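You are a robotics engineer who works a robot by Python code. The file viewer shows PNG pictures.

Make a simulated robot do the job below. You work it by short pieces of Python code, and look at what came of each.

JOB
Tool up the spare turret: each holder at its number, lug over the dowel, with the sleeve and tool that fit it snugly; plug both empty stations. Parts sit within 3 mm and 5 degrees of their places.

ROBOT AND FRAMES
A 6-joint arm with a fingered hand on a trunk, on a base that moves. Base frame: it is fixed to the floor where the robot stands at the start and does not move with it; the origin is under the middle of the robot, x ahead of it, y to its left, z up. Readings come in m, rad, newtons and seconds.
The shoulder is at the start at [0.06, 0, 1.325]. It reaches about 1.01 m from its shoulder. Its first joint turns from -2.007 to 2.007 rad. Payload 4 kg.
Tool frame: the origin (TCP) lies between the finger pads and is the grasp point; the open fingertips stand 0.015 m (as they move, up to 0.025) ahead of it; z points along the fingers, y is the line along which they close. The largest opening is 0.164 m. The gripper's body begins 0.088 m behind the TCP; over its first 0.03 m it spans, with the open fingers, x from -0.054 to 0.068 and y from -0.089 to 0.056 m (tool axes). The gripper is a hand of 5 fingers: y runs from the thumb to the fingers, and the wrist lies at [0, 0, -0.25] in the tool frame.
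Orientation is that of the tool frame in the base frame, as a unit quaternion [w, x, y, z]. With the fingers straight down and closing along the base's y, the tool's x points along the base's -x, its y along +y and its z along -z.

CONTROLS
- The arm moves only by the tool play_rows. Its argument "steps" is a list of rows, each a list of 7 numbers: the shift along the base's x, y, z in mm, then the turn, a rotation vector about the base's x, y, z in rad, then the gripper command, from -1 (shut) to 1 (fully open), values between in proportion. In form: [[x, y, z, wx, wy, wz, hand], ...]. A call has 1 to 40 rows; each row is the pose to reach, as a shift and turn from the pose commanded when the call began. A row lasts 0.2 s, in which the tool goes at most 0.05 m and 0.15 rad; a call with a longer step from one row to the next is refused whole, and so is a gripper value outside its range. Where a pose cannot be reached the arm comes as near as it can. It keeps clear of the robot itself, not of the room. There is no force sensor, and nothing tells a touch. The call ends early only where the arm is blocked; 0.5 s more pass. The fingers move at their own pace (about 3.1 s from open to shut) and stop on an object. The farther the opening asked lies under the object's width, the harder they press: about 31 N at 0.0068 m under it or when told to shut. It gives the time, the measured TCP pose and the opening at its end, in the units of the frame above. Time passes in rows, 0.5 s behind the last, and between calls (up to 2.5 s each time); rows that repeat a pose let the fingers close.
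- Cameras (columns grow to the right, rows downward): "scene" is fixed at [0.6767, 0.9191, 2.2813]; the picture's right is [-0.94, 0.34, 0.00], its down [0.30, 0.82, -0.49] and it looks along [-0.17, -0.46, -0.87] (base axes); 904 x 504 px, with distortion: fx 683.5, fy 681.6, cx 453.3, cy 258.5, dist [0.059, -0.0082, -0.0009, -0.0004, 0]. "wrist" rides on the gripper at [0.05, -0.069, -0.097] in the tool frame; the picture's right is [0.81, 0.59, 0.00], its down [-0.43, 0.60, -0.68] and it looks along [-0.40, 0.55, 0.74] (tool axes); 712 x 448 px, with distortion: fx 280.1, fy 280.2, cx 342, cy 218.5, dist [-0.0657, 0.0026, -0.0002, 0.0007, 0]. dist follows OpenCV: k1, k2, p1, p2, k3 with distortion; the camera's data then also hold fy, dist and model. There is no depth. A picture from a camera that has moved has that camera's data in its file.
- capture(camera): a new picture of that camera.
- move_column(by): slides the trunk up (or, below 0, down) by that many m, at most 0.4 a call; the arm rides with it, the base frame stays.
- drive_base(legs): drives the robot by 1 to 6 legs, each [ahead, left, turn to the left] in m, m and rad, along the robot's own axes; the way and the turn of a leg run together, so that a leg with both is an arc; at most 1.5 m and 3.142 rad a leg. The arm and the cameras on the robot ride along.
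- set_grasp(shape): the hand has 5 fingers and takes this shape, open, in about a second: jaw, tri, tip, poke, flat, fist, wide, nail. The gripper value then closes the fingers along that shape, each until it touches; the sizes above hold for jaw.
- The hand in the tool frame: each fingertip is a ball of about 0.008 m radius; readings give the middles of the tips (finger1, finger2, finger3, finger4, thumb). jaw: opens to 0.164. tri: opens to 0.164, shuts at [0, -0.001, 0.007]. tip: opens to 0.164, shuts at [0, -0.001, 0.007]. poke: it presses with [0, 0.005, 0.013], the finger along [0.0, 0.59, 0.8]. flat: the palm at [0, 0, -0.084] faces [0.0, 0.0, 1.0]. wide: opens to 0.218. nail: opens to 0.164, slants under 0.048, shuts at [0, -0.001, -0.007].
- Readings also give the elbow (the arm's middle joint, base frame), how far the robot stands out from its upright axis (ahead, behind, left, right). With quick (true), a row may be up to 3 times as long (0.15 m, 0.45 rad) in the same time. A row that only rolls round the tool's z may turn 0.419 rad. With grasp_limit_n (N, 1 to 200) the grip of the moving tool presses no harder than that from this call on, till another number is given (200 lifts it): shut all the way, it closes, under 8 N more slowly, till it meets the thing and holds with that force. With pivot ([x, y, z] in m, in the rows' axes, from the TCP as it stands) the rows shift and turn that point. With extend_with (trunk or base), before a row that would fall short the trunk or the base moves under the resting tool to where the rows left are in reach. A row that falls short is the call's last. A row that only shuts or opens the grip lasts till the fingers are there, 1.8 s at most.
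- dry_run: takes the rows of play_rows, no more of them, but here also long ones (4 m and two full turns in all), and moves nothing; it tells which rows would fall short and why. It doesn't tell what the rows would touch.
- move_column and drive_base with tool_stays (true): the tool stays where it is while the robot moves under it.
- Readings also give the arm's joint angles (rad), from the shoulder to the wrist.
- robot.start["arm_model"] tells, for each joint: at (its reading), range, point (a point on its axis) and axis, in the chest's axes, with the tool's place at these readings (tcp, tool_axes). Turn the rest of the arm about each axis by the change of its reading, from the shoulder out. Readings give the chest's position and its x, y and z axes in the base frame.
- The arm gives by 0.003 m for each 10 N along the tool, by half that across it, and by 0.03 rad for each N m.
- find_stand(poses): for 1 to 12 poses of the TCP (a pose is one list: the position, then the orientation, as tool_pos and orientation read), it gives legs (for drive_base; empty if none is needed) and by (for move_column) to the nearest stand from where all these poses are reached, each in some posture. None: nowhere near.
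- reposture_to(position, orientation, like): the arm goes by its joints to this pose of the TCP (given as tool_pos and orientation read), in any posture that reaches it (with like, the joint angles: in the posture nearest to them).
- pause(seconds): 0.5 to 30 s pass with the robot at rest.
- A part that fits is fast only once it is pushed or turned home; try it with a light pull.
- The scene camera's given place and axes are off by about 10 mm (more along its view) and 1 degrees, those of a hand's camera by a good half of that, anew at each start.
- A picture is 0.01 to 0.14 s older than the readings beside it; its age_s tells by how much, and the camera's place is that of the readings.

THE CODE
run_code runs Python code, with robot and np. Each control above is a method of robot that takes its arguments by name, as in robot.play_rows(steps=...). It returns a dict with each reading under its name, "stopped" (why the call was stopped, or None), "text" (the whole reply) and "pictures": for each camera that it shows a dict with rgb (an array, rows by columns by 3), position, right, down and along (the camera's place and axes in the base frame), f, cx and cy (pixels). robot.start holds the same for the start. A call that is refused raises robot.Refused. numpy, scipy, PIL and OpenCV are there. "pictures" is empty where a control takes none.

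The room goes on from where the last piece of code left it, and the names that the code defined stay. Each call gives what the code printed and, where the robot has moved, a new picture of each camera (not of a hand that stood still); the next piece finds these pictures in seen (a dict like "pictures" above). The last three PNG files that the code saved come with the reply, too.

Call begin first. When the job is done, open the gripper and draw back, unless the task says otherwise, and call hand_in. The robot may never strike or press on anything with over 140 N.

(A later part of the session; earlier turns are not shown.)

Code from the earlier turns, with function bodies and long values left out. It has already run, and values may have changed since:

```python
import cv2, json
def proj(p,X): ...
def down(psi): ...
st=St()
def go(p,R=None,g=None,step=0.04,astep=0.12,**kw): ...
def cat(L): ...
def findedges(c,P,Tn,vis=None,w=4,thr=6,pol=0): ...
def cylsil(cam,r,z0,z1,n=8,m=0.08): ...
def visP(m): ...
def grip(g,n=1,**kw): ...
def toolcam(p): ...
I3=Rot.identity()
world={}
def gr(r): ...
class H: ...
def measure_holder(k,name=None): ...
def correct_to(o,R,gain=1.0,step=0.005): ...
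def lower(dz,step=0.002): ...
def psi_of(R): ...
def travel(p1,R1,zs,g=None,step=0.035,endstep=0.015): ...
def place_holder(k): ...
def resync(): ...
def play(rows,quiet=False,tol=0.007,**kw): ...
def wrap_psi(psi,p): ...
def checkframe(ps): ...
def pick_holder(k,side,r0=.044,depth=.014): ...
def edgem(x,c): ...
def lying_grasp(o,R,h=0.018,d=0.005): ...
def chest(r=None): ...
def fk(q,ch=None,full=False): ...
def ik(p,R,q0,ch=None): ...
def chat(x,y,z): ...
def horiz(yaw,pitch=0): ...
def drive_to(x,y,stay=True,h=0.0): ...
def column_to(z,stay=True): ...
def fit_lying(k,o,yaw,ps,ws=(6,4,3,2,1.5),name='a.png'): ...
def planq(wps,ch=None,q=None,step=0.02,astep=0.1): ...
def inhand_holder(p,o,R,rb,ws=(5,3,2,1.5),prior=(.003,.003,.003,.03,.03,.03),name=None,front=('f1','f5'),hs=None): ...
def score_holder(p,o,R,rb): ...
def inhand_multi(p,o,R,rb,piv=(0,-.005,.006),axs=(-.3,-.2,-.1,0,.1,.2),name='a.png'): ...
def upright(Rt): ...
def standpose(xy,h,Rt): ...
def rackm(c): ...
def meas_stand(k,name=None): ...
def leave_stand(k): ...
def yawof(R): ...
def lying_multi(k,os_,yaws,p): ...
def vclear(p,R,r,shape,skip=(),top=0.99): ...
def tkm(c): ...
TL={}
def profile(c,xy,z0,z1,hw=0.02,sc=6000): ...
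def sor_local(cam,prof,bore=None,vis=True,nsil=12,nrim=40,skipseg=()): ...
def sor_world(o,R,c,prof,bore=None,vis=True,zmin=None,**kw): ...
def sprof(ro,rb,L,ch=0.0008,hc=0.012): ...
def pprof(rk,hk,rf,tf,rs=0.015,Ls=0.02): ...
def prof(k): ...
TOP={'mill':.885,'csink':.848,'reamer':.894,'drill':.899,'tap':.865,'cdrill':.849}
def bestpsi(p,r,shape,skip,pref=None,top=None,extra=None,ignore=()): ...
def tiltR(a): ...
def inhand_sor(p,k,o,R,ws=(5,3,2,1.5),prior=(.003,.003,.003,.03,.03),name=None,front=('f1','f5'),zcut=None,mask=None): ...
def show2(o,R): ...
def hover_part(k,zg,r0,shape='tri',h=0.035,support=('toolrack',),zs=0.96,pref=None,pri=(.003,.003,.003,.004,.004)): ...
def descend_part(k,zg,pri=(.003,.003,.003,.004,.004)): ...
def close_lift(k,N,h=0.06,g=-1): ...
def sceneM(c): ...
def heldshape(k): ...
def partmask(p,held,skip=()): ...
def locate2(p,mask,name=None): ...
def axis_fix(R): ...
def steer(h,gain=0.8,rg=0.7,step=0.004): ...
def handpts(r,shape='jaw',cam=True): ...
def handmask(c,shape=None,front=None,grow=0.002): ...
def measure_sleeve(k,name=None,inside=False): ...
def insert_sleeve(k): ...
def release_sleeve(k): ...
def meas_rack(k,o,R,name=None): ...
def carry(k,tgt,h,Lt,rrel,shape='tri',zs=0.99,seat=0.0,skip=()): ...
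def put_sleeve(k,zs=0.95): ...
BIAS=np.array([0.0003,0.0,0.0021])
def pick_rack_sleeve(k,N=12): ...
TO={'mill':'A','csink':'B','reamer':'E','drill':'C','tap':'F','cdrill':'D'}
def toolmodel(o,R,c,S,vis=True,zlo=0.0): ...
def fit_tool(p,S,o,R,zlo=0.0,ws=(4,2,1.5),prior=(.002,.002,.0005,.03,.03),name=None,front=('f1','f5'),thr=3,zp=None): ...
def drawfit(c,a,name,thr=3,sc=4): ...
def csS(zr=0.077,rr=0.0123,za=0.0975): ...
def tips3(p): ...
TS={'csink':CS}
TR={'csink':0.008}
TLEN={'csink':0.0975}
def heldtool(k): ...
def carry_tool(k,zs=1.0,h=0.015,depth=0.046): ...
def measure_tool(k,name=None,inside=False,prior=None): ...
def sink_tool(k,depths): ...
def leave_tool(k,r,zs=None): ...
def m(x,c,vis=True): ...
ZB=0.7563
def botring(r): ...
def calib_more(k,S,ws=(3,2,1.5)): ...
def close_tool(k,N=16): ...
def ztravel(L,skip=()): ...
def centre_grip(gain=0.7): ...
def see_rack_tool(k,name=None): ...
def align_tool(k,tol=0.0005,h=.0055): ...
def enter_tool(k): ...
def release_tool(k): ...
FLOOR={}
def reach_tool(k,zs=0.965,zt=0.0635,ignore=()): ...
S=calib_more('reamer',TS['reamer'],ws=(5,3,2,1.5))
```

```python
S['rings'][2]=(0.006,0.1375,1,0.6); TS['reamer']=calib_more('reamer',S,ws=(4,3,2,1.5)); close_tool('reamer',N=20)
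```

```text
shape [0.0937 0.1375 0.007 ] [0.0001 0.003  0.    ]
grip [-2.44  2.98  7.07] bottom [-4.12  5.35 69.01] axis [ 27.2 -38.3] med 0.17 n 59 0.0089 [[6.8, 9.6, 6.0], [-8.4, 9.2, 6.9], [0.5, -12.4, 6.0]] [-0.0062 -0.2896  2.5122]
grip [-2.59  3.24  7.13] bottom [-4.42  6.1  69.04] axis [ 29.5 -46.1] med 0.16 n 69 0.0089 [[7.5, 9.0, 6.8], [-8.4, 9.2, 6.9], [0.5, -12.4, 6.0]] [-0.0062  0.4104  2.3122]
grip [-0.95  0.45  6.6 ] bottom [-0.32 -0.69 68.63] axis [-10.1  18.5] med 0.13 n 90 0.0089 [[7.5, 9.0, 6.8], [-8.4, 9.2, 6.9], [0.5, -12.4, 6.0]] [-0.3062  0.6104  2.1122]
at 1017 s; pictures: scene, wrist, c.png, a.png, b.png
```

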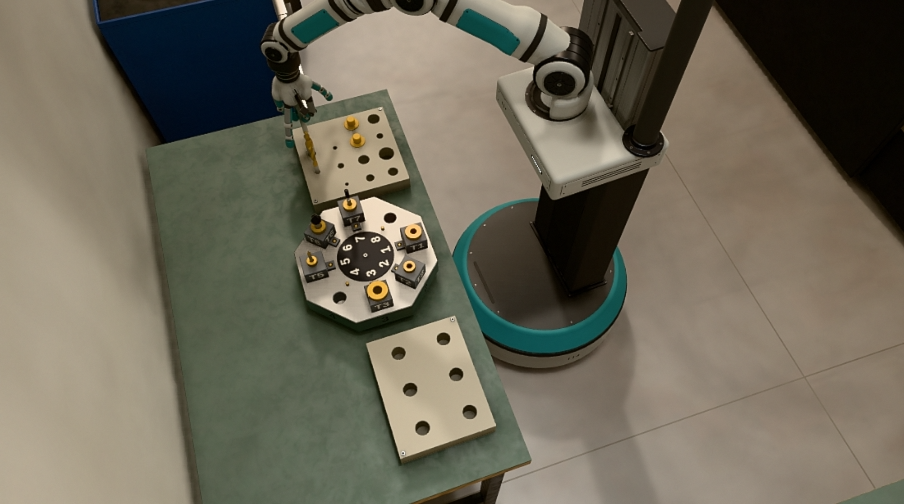

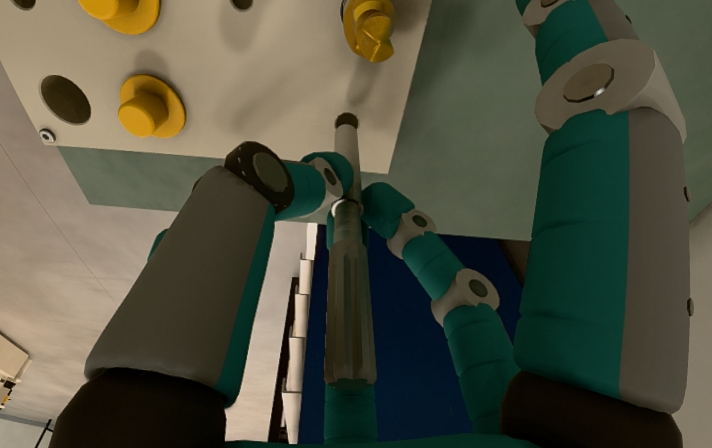

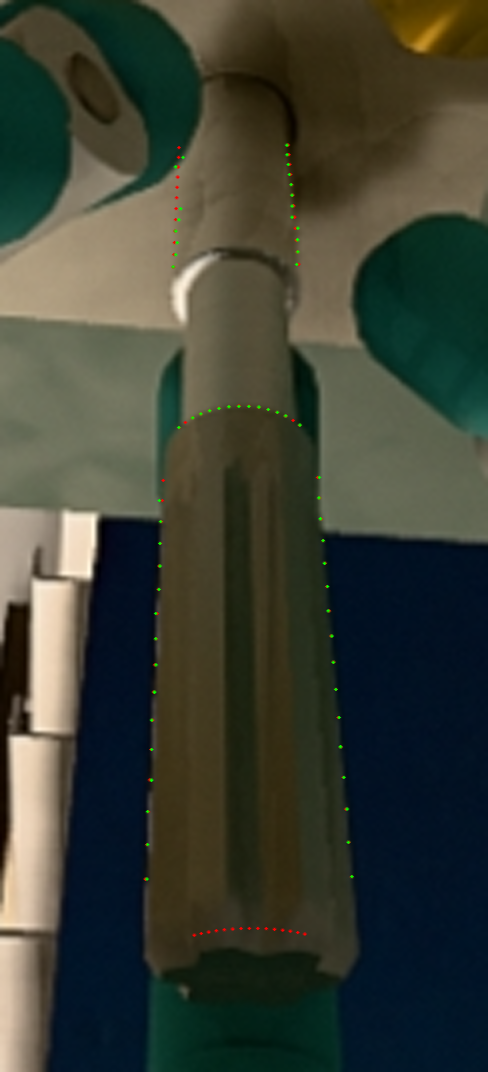

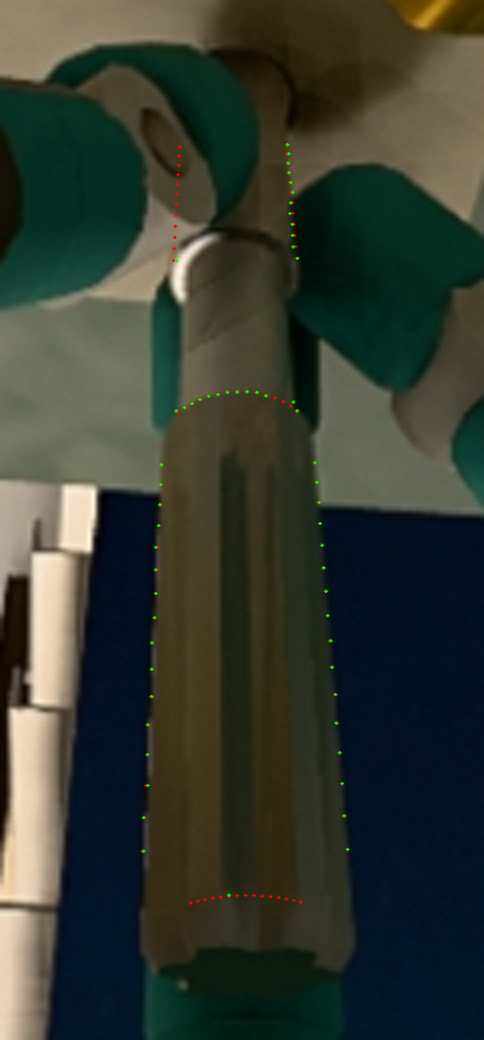

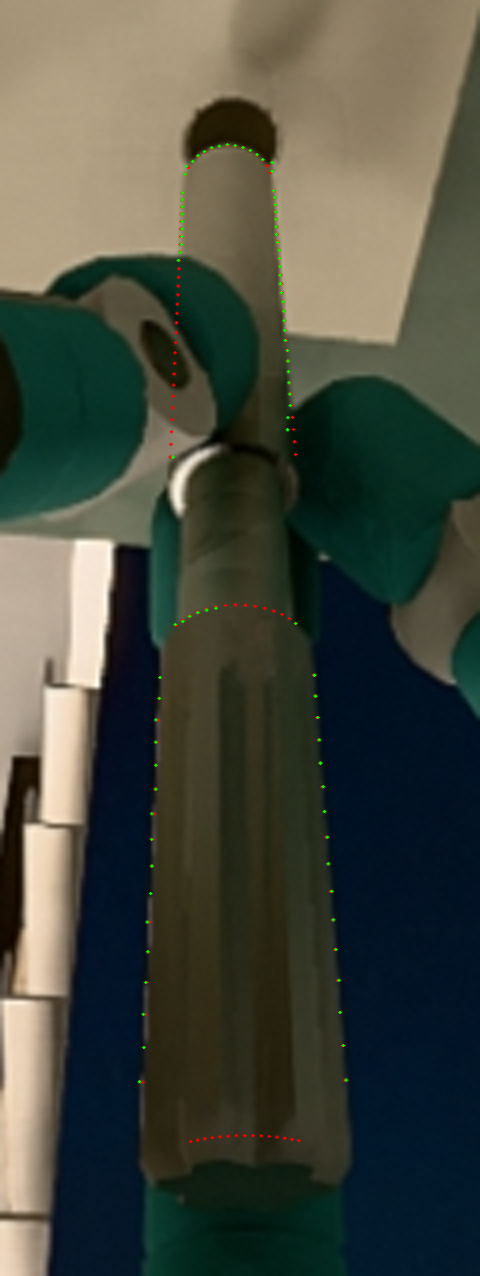

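```python
TS['reamer']['rings']=TS['reamer']['rings'][:2]
carry_tool('reamer',zs=ztravel(0.071,('reamer',)),depth=0.05,h=0.018); measure_tool('reamer'); align_tool('reamer')
```

```text
place psi -2.75 (21.1, 'T2', 'f1s')
  grip [-1.04  0.46  7.14] bottom [-0.68  0.48 68.77] axis [-6.  -0.4] med 0.12 n 97 
    tip err [ 0.46 -0.75 17.65] axis [-3.9 15.4] | push 2.2 | sleeve [-0.1  0.8 -0.3] med 0.34 n 74 loc n 225 med 0.22 dp [-0.6  0.4 -0.3] gap 0.0086
  grip [-1.04  0.52  7.09] bottom [-0.57  0.41 68.86] axis [-7.5  1.9] med 0.11 n 90 
    tip err [ 0.58 -0.92  7.43] axis [-6.4  5.6] | push 2.9 | sleeve [-0.2  0.6 -0.3] med 0.54 n 71 loc n 194 med 0.21 dp [-0.1  0.5 -0.7] gap 0.0086
  grip [-0.94  0.51  7.04] bottom [-0.58  0.2  68.81] axis [-5.9  4.9] med 0.12 n 92 
    tip err [-0.78  0.66  5.3 ] axis [6.3 1.5] | push 3.1 | sleeve [-0.1  0.4 -0.3] med 0.54 n 70 loc n 188 med 0.24 dp [-0.2  0.5 -0.5] gap 0.0087
  grip [-1.01  0.57  6.97] bottom [-0.89 -0.07 68.74] axis [-1.9 10.5] med 0.12 n 90 
    tip err [-0.45  0.51  6.03] axis [10.3 -9.9] | push 3.5 | sleeve [-0.2  0.5 -0.3] med 0.55 n 70 loc n 187 med 0.22 dp [-0.5  0.9 -0.5] gap 0.0092
  grip [-0.97  0.66  6.96] bottom [-0.77 -0.14 68.73] axis [-3.2 13.1] med 0.12 n 89 
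    tip err [-0.22  0.01  5.64] axis [ 2.9 -8.7] | push 3.0 | sleeve [-0.2  0.5 -0.3] med 0.54 n 69 loc n 190 med 0.22 dp [-0.4  0.2 -0.5] gap 0.0095
at 1031 s; pictures: scene, wrist, a.png
```

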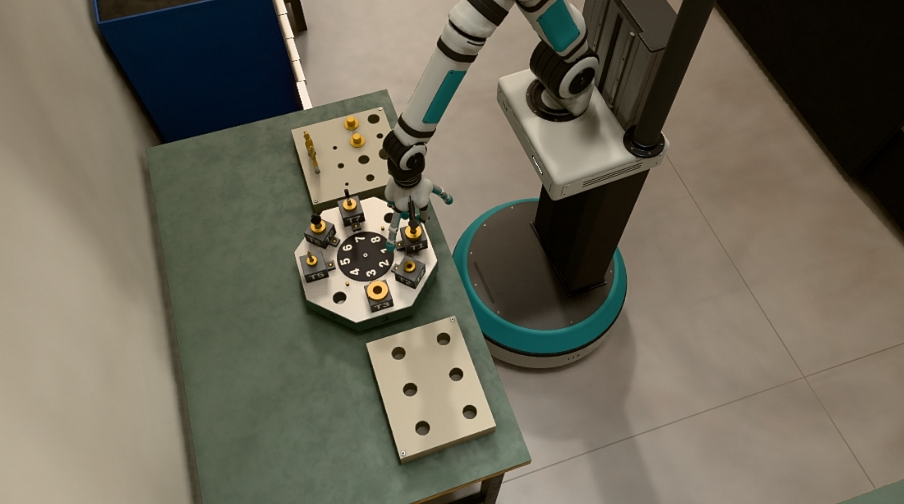

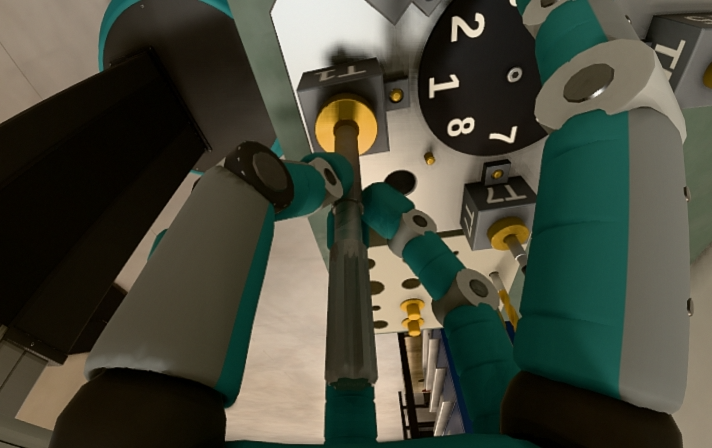

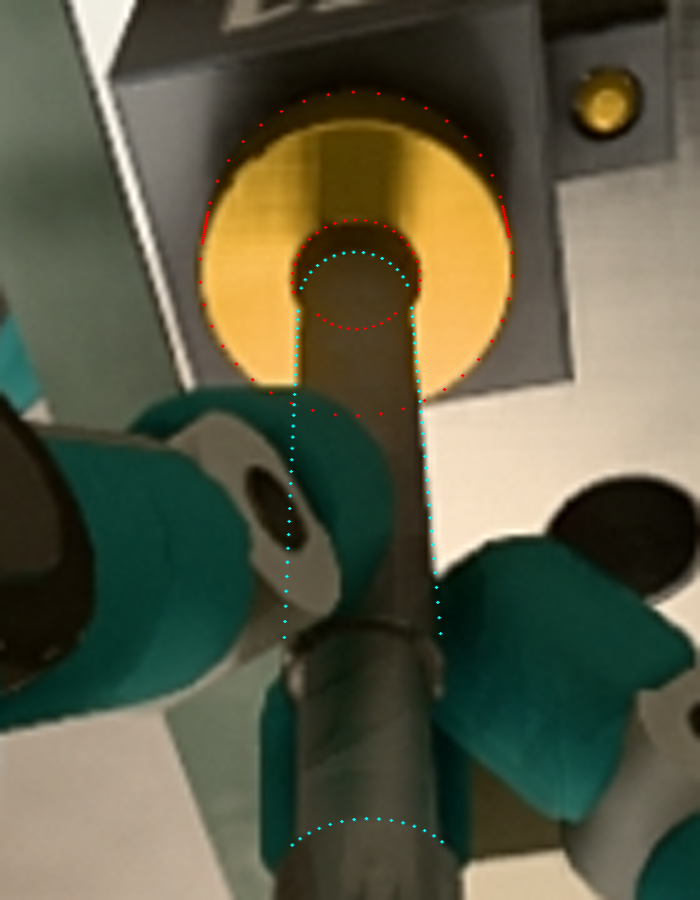

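```python
enter_tool('reamer')
```

```text
grip [-0.92  0.51  6.98] bottom [-0.71  0.1  68.71] axis [-3.5  6.5] med 0.15 n 91 
    tip err [-0.17 -0.04  2.51] axis [-0.2 -2.3] | push 1.7 | sleeve [-0.2  0.5 -0.3] med 0.60 n 67 loc n 188 med 0.20 dp [-0.4  0.5  0.3] gap 0.0094
  grip [-1.05  0.77  7.09] bottom [-1.1   0.36 68.8 ] axis [0.8 6.6] med 0.13 n 73 
    tip err [-0.12 -0.46 -5.1 ] axis [ 3.6 -1.5] | push 2.8 | sleeve [-0.3  0.4 -0.3] med 0.59 n 53 loc n 172 med 0.27 dp [-0.2  0.2 -0.3] gap 0.0092
[[7.5, 9.0, 6.8], [-7.7, 9.9, 6.0], [0.5, -12.4, 6.0]]
at 1035 s; pictures: scene, wrist, b.png, a.png
```

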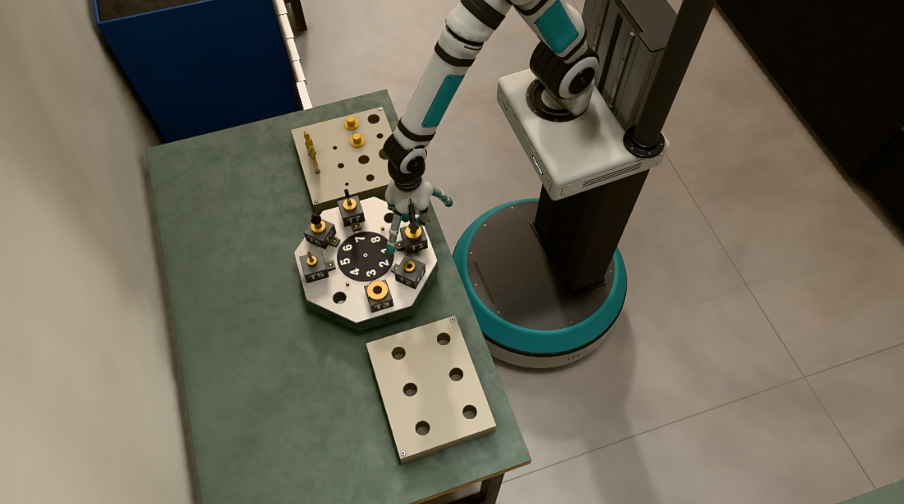

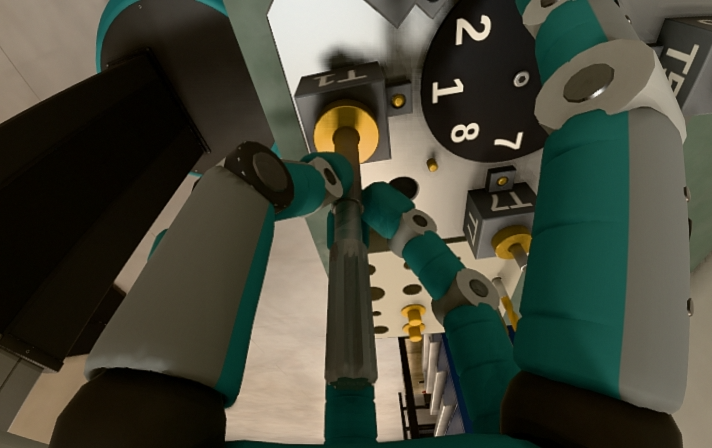

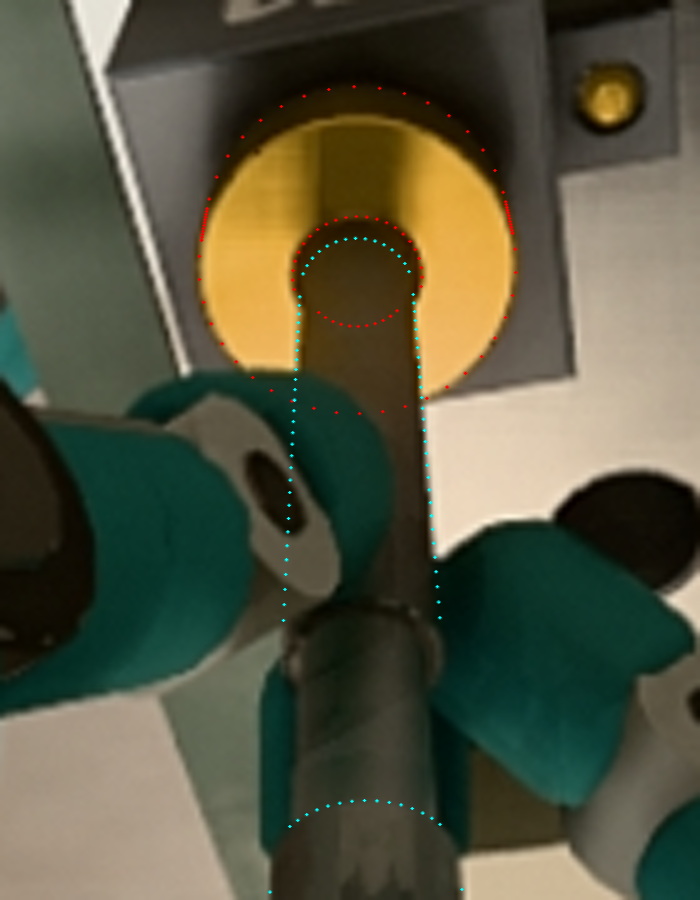

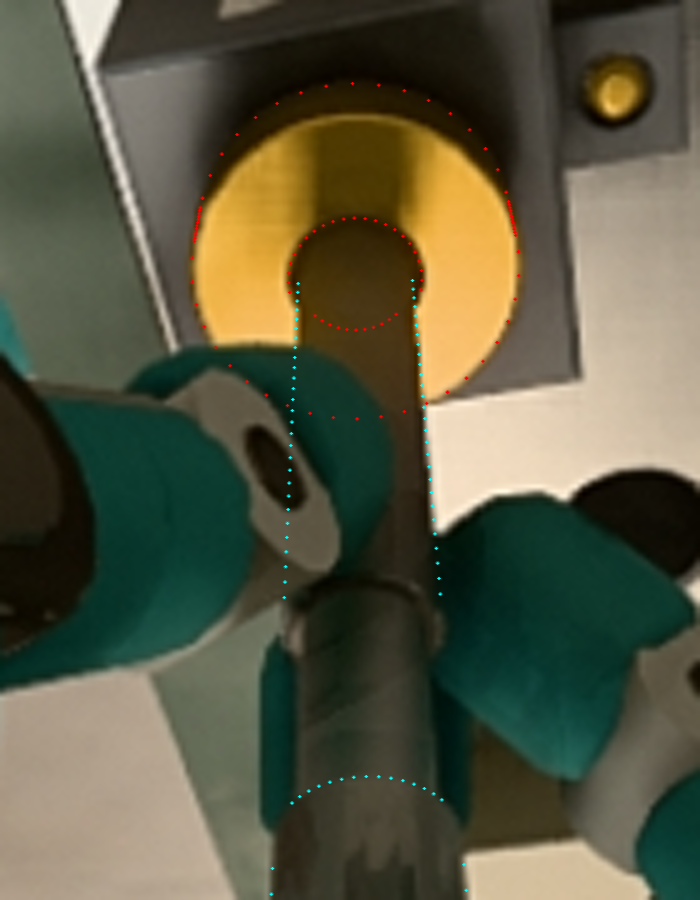

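```python
centre_grip(); H.ref=(H.oh,H.Rh); measure_tool('reamer',None,True)
got=sink_tool('reamer',[.02,.036,.046,.049,.0515,.053])
```

```text
centre by [-0.07  0.39 -0.  ]
  grip [-0.99  0.63  6.93] bottom [-0.9   0.3  68.73] axis [-1.6  5.3] med 0.12 n 71 
    tip err [-0.31 -0.29 -8.75] axis [2.2 0.8] | push 1.7 | sleeve [-0.2  0.5 -0.3] med 0.60 n 51 loc n 167 med 0.29 dp [-0.7  0.4 -0.1] gap 0.0092
  grip [-1.14  0.71  6.94] bottom [-0.91  0.48 68.74] axis [-3.8  3.7] med 0.12 n 57 
    tip err [ -0.36   0.03 -19.87] axis [-2.1  0.7] | push 3.3 | sleeve [-0.2  0.5 -0.3] med 0.63 n 44 loc n 162 med 0.29 dp [ 0.2  0.6 -0.6] gap 0.0088
   asked 20.0 got 19.9
  grip [-1.15  0.61  6.84] bottom [-1.41  0.25 68.64] axis [4.2 5.7] med 0.12 n 53 
    tip err [ -0.14   0.26 -35.7 ] axis [7.3 2. ] | push 2.5 | sleeve [-0.5  0.8 -0.1] med 0.43 n 33 loc n 146 med 0.34 dp [-0.2  0.3 -0.7] gap 0.0092
   asked 36.0 got 35.7
  grip [-1.3   0.93  6.9 ] bottom [-1.08  0.72 68.7 ] axis [-3.5  3.5] med 0.13 n 49 
    tip err [ -0.46  -0.47 -46.17] axis [-1.2  1.5] | push 2.5 | sleeve [-0.1  0.9 -0. ] med 0.27 n 28 loc n 124 med 0.32 dp [-0.  -0.8 -0.1] gap 0.0094
   asked 46.0 got 46.2
  grip [-1.13  0.92  6.93] bottom [-1.1   0.5  68.72] axis [-0.5  6.9] med 0.13 n 47 
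    tip err [ -0.16  -0.82 -49.33] axis [ 4.5 -0.6] | push 3.0 | sleeve [-0.2  0.7 -0. ] med 0.39 n 26 loc n 120 med 0.40 dp [-0.6  0.7 -0.4] gap 0.0094
   asked 49.0 got 49.3
  grip [-1.12  0.81  6.65] bottom [-1.3   0.4  68.45] axis [3.  6.7] med 0.11 n 46 
    tip err [  0.24   2.27 -49.52] axis [5.7 2.2] | push 4.3 | sleeve [-0.1 -0.7  0. ] med 0.34 n 16 loc n 124 med 0.52 dp [-0.4  0.5 -0.1] gap 0.01
   asked 51.5 got 49.5
at 1046 s; pictures: scene, wrist, a.png
```

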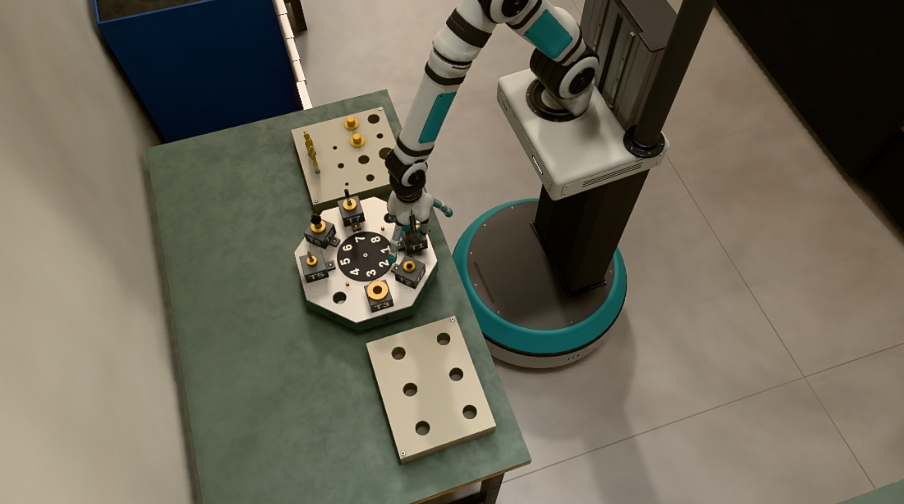

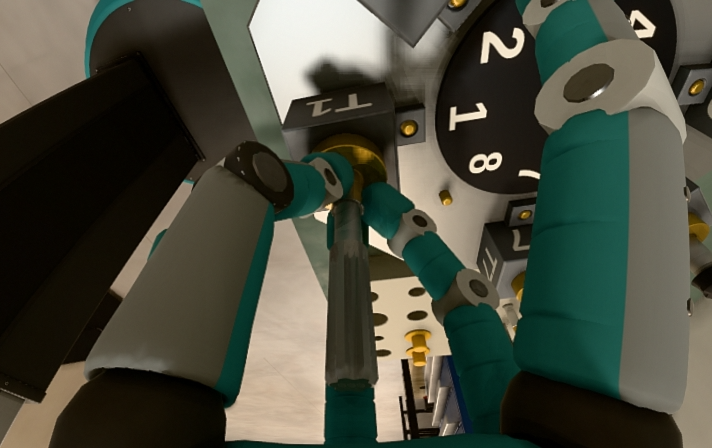

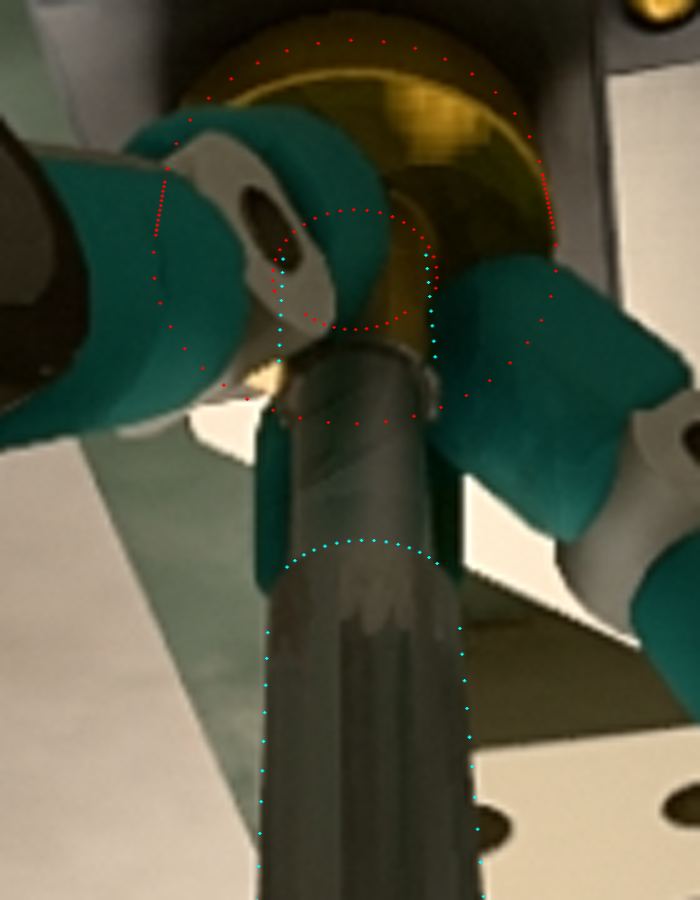

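```python
release_tool('reamer'); world['E']=('cyl',np.r_[0.4565,0.0898,0.880],I3,world['E'][3]); world['reamer'][1][:2]=world['E'][1][:2]
reach_tool('drill',zs=ztravel(0.018),zt=0.062); S=calib_more('drill',TS['drill'],ws=(5,3,2,1.5))
```

```text
grip [-1.2   1.07  6.8 ] bottom [-1.28  0.55 68.25] axis [1.3 8.4] med 0.20 n 41 
    tip err [ -0.46  -0.02 -49.03] axis [ 5.4 -1. ] | push 2.5 | sleeve [ 0.1  1.6 -0.1] med 0.33 n 32 loc n 104 med 0.43 dp [-0.4  0.2 -0.1] gap 0.0292
drill psi -1.96 (15.8, 'mill', 'f3')
  located: vs prior [ 0.36 -0.64  0.14] vs cmd [0.48 0.21 2.58] rot vs cmd [ 2.7  2.4 -0. ] n 93 med 0.15
  grip point [ -0.29   0.34 101.68] lateral fix [ 0.13  0.09 -0.  ] hole rim says radial 1.06 (n 15)
  located: vs prior [-0.04  0.31  0.86] vs cmd [-0.78 -0.24  2.27] rot vs cmd [ 4.   1.9 -0.2] n 44 med 0.31
  grip point [0.56 1.06 8.19] lateral fix [-0.34 -0.25 -0.  ] hole rim says radial 0.61 (n 12)
  located: vs prior [-0.1  -0.41 -0.01] vs cmd [-0.45 -0.36  2.22] rot vs cmd [4.3 2.8 0.7] n 45 med 0.27
  grip point [-0.06  0.3   5.45] lateral fix [-0.4  -0.29  0.  ] hole rim says radial 0.74 (n 11)
  shape [0.0688] [0.0001]
at 1062 s; pictures: scene, wrist, b.png, c.png
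```

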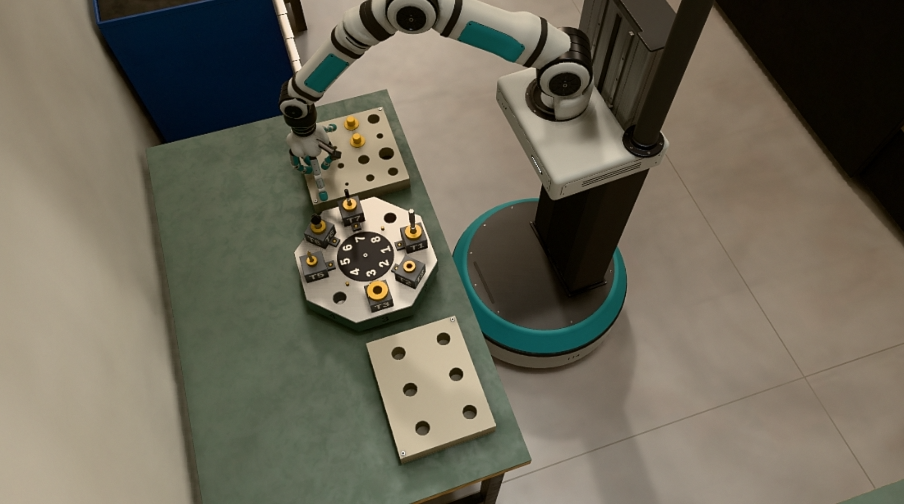

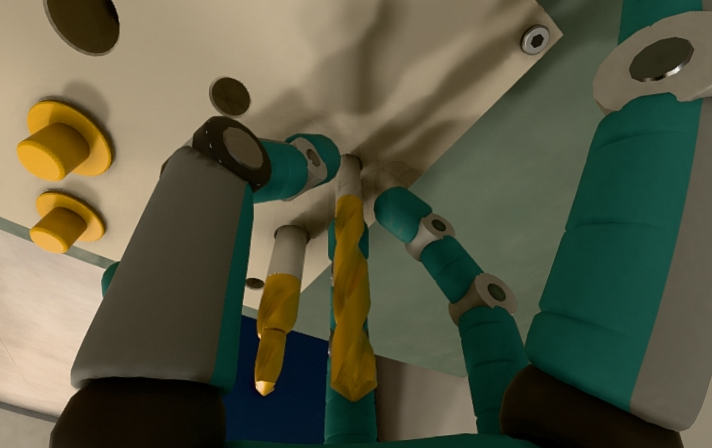

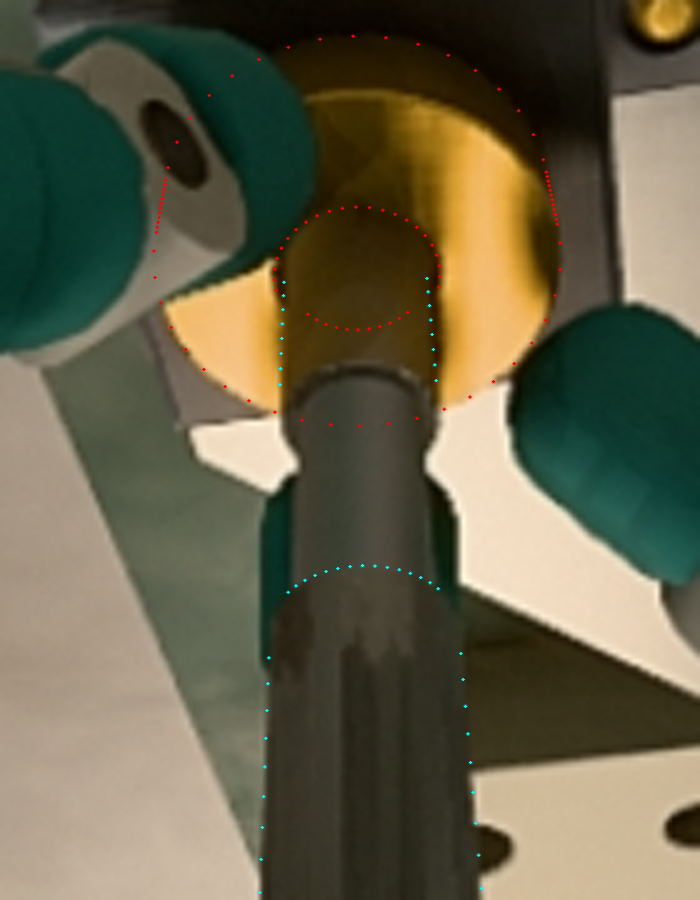

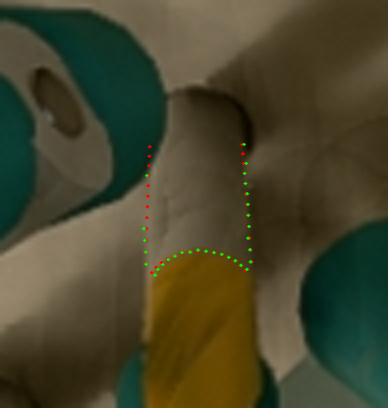

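```python
def toolmodel(o,R,c,S,vis=True,zlo=0.0):
    cam=R.inv().apply(c['position']-o); a0=np.arctan2(cam[1],cam[0]); L=[]
    for r,z0,z1 in S['sil']: L.append(cylsil(cam,r,z0,z1,max(5,int((z1-z0)/0.0022)),0.02))
    for r,z,side,ha in S['rings']:
        a=a0+(0 if side>0 else np.pi)+np.linspace(-ha,ha,15 if r>0.001 else 5); L.append((np.c_[r*np.cos(a),r*np.sin(a),0*a+z],np.c_[-np.sin(a),np.cos(a),0*a]))
    if 'pts' in S:
        B=np.array([[-np.sin(a0),np.cos(a0),0],[0,0,1.]]); L.append((S['pts'][0]@B,S['pts'][1]@B))
    P,Tn=cat(L); V=P[:,2]>=zlo-1e-6
    return R.apply(P)+o,R.apply(Tn),(V if vis else None)
def learn_outline(S,z0,z1,hw):
    c=toolcam(H.p); cam=H.Rh.inv().apply(c['position']-H.oh); a0=np.arctan2(cam[1],cam[0]); B=np.array([[-np.sin(a0),np.cos(a0),0],[0,0,1.]]); sc=8000
    zz,tt=np.meshgrid(np.arange(z0-.004,z1,1/sc),np.arange(-hw,hw,1/sc),indexing='ij'); W=lambda q:H.Rh.apply(q@B)+H.oh
    uv=proj(c,W(np.c_[tt.ravel(),zz.ravel()])).reshape(*zz.shape,2).astype(np.float32); im=cv2.remap(H.p['rgb'],uv[...,0],uv[...,1],cv2.INTER_CUBIC).astype(float)
    M=((im[...,0]>im[...,1]*1.1)&(im[...,2]<im[...,0]*0.3)).astype(np.uint8); M=cv2.morphologyEx(M,cv2.MORPH_CLOSE,np.ones((9,9),np.uint8))
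    ct=max(cv2.findContours(M,cv2.RETR_EXTERNAL,cv2.CHAIN_APPROX_NONE)[0],key=cv2.contourArea)[:,0].astype(float)
    from scipy.ndimage import gaussian_filter1d as gf
    ct=gf(ct,5,axis=0,mode='wrap'); T=np.gradient(ct,axis=0); T/=np.linalg.norm(T,axis=1,keepdims=True); q=ct/sc+[-hw,z0-.004]; k=np.where(q[:,1]>z0)[0][::22]; q,T=q[k],T[k]
    for w in (2,1.5):
        idx,e,n=findedges(c,W(q),H.Rh.apply(T@B),None,w=w,thr=4); q,T=q[idx],T[idx]; N=np.c_[-T[:,1],T[:,0]]
        r0=((proj(c,W(q))-e)*n).sum(1); r1=((proj(c,W(q+N*1e-4))-e)*n).sum(1); q=q+N*(-r0/(r1-r0)*1e-4)[:,None]
    S=dict(S); S['pts']=(q,T); drawfit(c,toolmodel(H.oh,H.Rh,c,S,True,0.039),'c.png',sc=3); print(len(q)); return S
TS['drill']=learn_outline(S,0.078,0.148,0.0085); close_tool('drill',N=20)
```

```text
50
grip [0.82 0.4  6.45] bottom [ 0.33  0.41 68.39] axis [ 7.9 -0.1] med 0.27 n 59 0.0072 [[7.2, 9.7, 6.4], [-6.2, 7.1, 6.5], [0.3, -11.3, 6.1]] [ 0.0809 -0.238   2.3722]
grip [1.02 0.01 6.76] bottom [ 0.51 -0.22 68.15] axis [8.3 3.7] med 0.18 n 94 0.0072 [[7.2, 9.7, 6.4], [-6.2, 7.1, 6.5], [0.3, -11.3, 6.1]] [ 1.2809 -0.138   1.3722]
grip [ 0.88 -0.02  7.02] bottom [ 0.7  -0.31 68.16] axis [2.9 4.7] med 0.15 n 113 0.0072 [[7.2, 9.7, 6.4], [-6.2, 7.1, 6.5], [0.3, -11.3, 6.1]] [-0.9191 -1.338   2.1722]
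at 1070 s; pictures: scene, wrist, c.png, a.png, b.png
```

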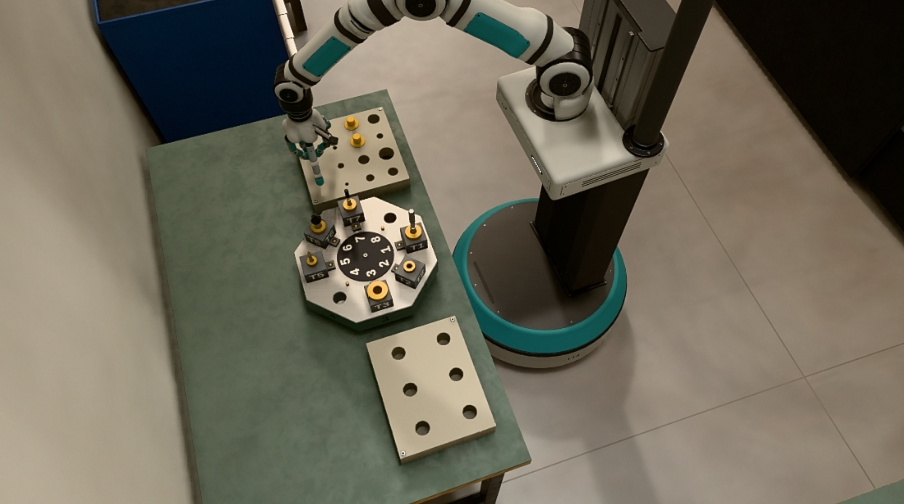

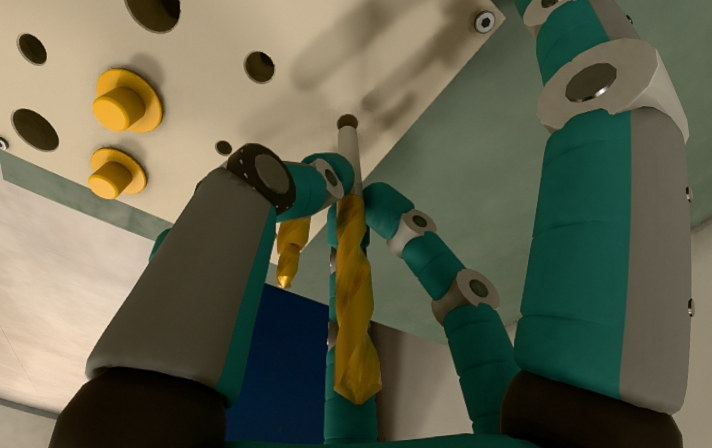

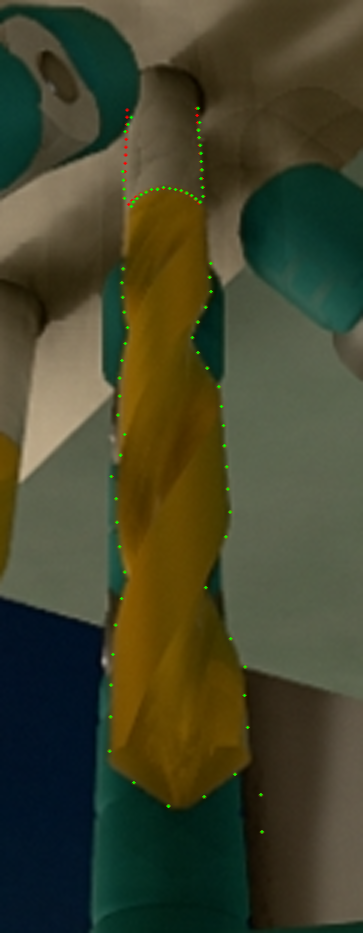

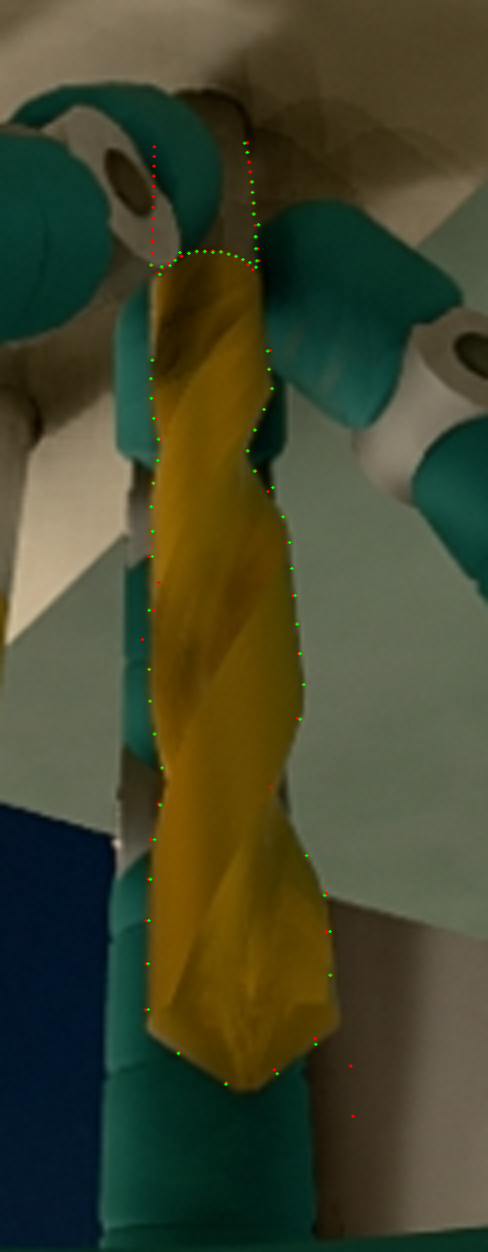

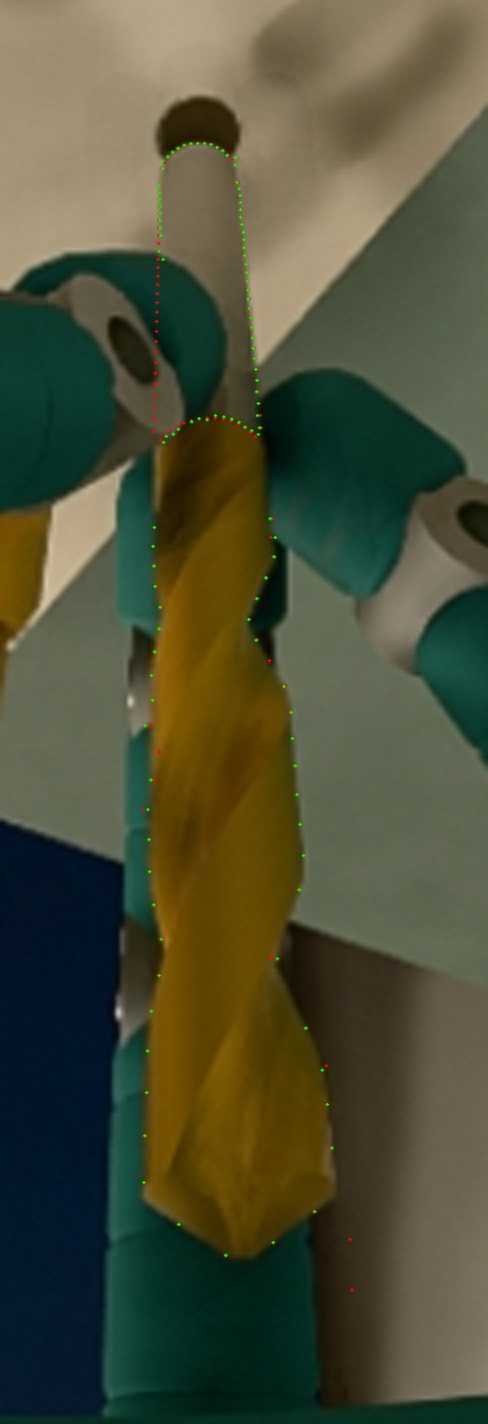

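```python
carry_tool('drill',zs=ztravel(0.07,('drill',)),depth=0.05,h=0.018); measure_tool('drill'); align_tool('drill')
```

```text
place psi -2.19 (18.9, 'T1', 'f4s')
  grip [1.27 0.04 7.  ] bottom [ 1.4  -0.35 68.16] axis [-2.1  6.5] med 0.21 n 115 
    tip err [-0.94  1.42 18.15] axis [-1.2 -6.9] | push 2.0 | sleeve [ 0.4  0.4 -0.1] med 0.28 n 70 loc n 301 med 0.23 dp [0.4 0.5 0.6] gap 0.0072
  grip [1.3  0.04 7.01] bottom [ 1.45 -0.36 68.17] axis [-2.4  6.5] med 0.16 n 115 
    tip err [0.06 0.22 6.72] axis [ 0.1 -7.1] | push 3.7 | sleeve [0.3 0.1 0. ] med 0.20 n 66 loc n 276 med 0.23 dp [-0.4  0.   0. ] gap 0.0072
at 1081 s; pictures: scene, wrist, a.png
```

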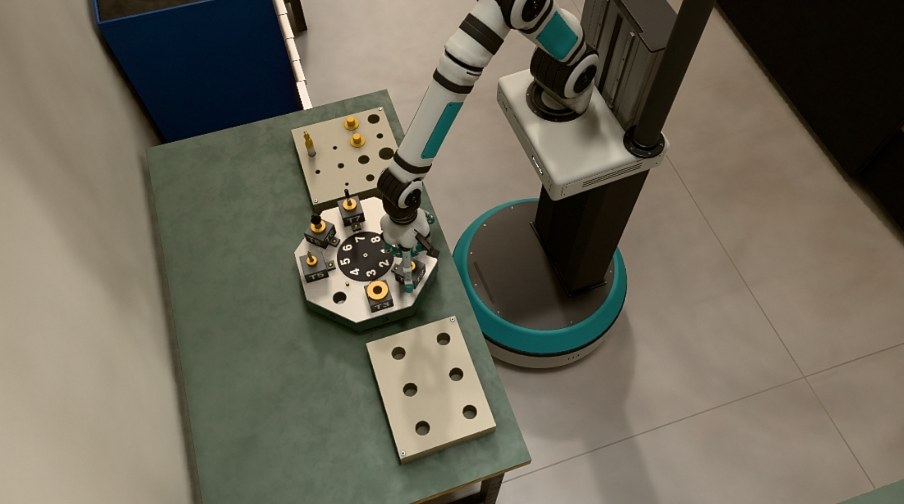

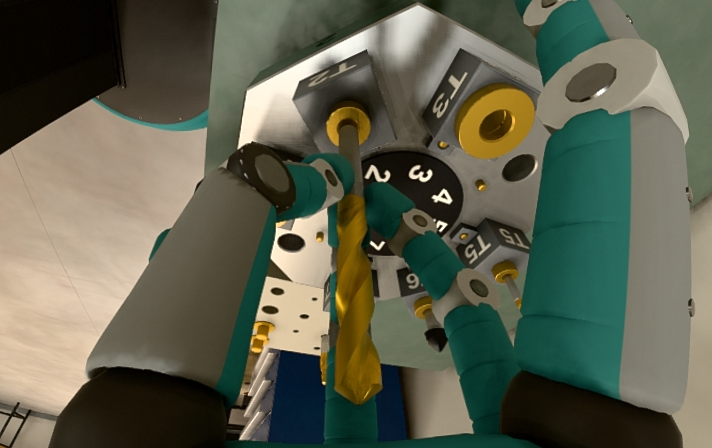

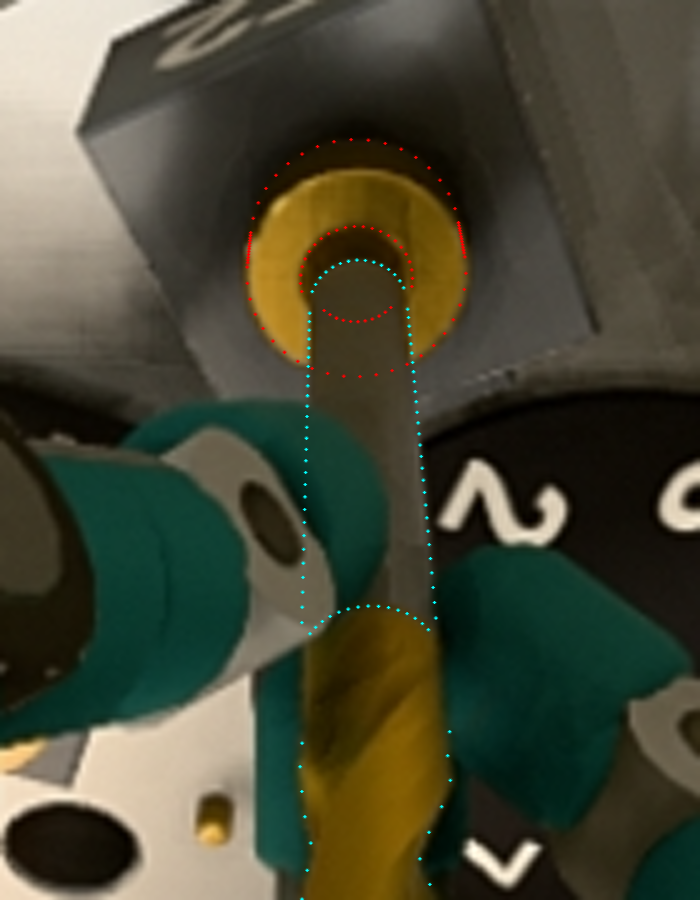

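```python
enter_tool('drill'); assert H.tip[2]-H.tgt[2]<-0.0035 and np.hypot(*(H.tip-H.tgt)[:2])<0.001
centre_grip(); H.ref=(H.oh,H.Rh); measure_tool('drill',None,True)
got=sink_tool('drill',[.02,.036,.046,.049,.0515,.0525])
```

```text
grip [1.16 0.28 7.  ] bottom [ 1.3  -0.29 68.16] axis [-2.3  9.3] med 0.20 n 110 
    tip err [0.64 0.29 2.64] axis [ 2.8 -8.1] | push 2.2 | sleeve [ 0.6 -0.2 -0.1] med 0.22 n 62 loc n 284 med 0.36 dp [-0.5  0.2 -1.1] gap 0.0071
  grip [1.18 0.29 6.89] bottom [ 1.42 -0.2  68.05] axis [-3.9  7.9] med 0.24 n 93 
    tip err [-0.33  0.1  -4.26] axis [ 0.5 -9.1] | push 3.1 | sleeve [ 0.4  0.3 -0.1] med 0.16 n 46 loc n 276 med 0.31 dp [-0.5  0.4 -0.5] gap 0.0072
[[7.2, 9.7, 6.4], [-6.2, 7.1, 6.5], [0.3, -11.3, 6.1]]
  centre by [ 0.21  0.32 -0.  ]
  grip [1.17 0.32 6.98] bottom [ 1.29 -0.15 68.03] axis [-2.1  7.7] med 0.21 n 89 
    tip err [ 0.02  0.44 -6.98] axis [ 1.9 -5.6] | push 3.0 | sleeve [ 0.4  0.5 -0.1] med 0.28 n 46 loc n 276 med 0.29 dp [-0.9  0.4  0.3] gap 0.0073
  grip [1.22 0.32 6.96] bottom [ 1.41 -0.17 68.01] axis [-3.1  8. ] med 0.20 n 80 
    tip err [  0.13  -0.   -21.1 ] axis [ 0.9 -5.8] | push 3.2 | sleeve [ 0.8 -0.4 -0.1] med 0.26 n 40 loc n 270 med 0.30 dp [-0.1  0.3 -1.4] gap 0.0073
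   asked 20.0 got 21.1
  grip [1.14 0.32 7.04] bottom [ 1.59 -0.26 68.09] axis [-7.3  9.4] med 0.21 n 69 
    tip err [ -0.2    0.31 -36.78] axis [ -0.6 -12.1] | push 1.2 | sleeve [ 0.4  0.3 -0. ] med 0.18 n 32 loc n 255 med 0.24 dp [-0.5 -0.1  0.2] gap 0.0073
   asked 36.0 got 36.8
  grip [1.24 0.34 7.11] bottom [ 1.26 -0.28 68.16] axis [-0.4 10.1] med 0.26 n 70 
    tip err [  0.85  -0.11 -47.7 ] axis [ 3.9 -5. ] | push 2.1 | sleeve [ 0.   0.1 -0. ] med 0.60 n 18 loc n 233 med 0.25 dp [-0.3  0.1 -0.7] gap 0.0072
   asked 46.0 got 47.7
  grip [1.22 0.28 6.99] bottom [ 1.71 -0.41 68.04] axis [-8.1 11.3] med 0.22 n 68 
    tip err [  0.39   0.29 -48.93] axis [  1.1 -13.4] | push 3.9 | sleeve [-0.2  0.5 -0. ] med 0.63 n 20 loc n 234 med 0.29 dp [-0.8  0.   0.3] gap 0.0073
   asked 49.0 got 48.9
  grip [1.23 0.35 6.66] bottom [ 1.45 -0.37 67.7 ] axis [-3.6 11.8] med 0.21 n 67 
    tip err [  0.42   0.3  -48.94] axis [  2.5 -10.4] | push 6.0 | sleeve [-0.   0.5 -0. ] med 0.57 n 19 loc n 224 med 0.29 dp [-0.8  0.   0.3] gap 0.0074
   asked 51.5 got 48.9
at 1096 s; pictures: scene, wrist, b.png, a.png
```

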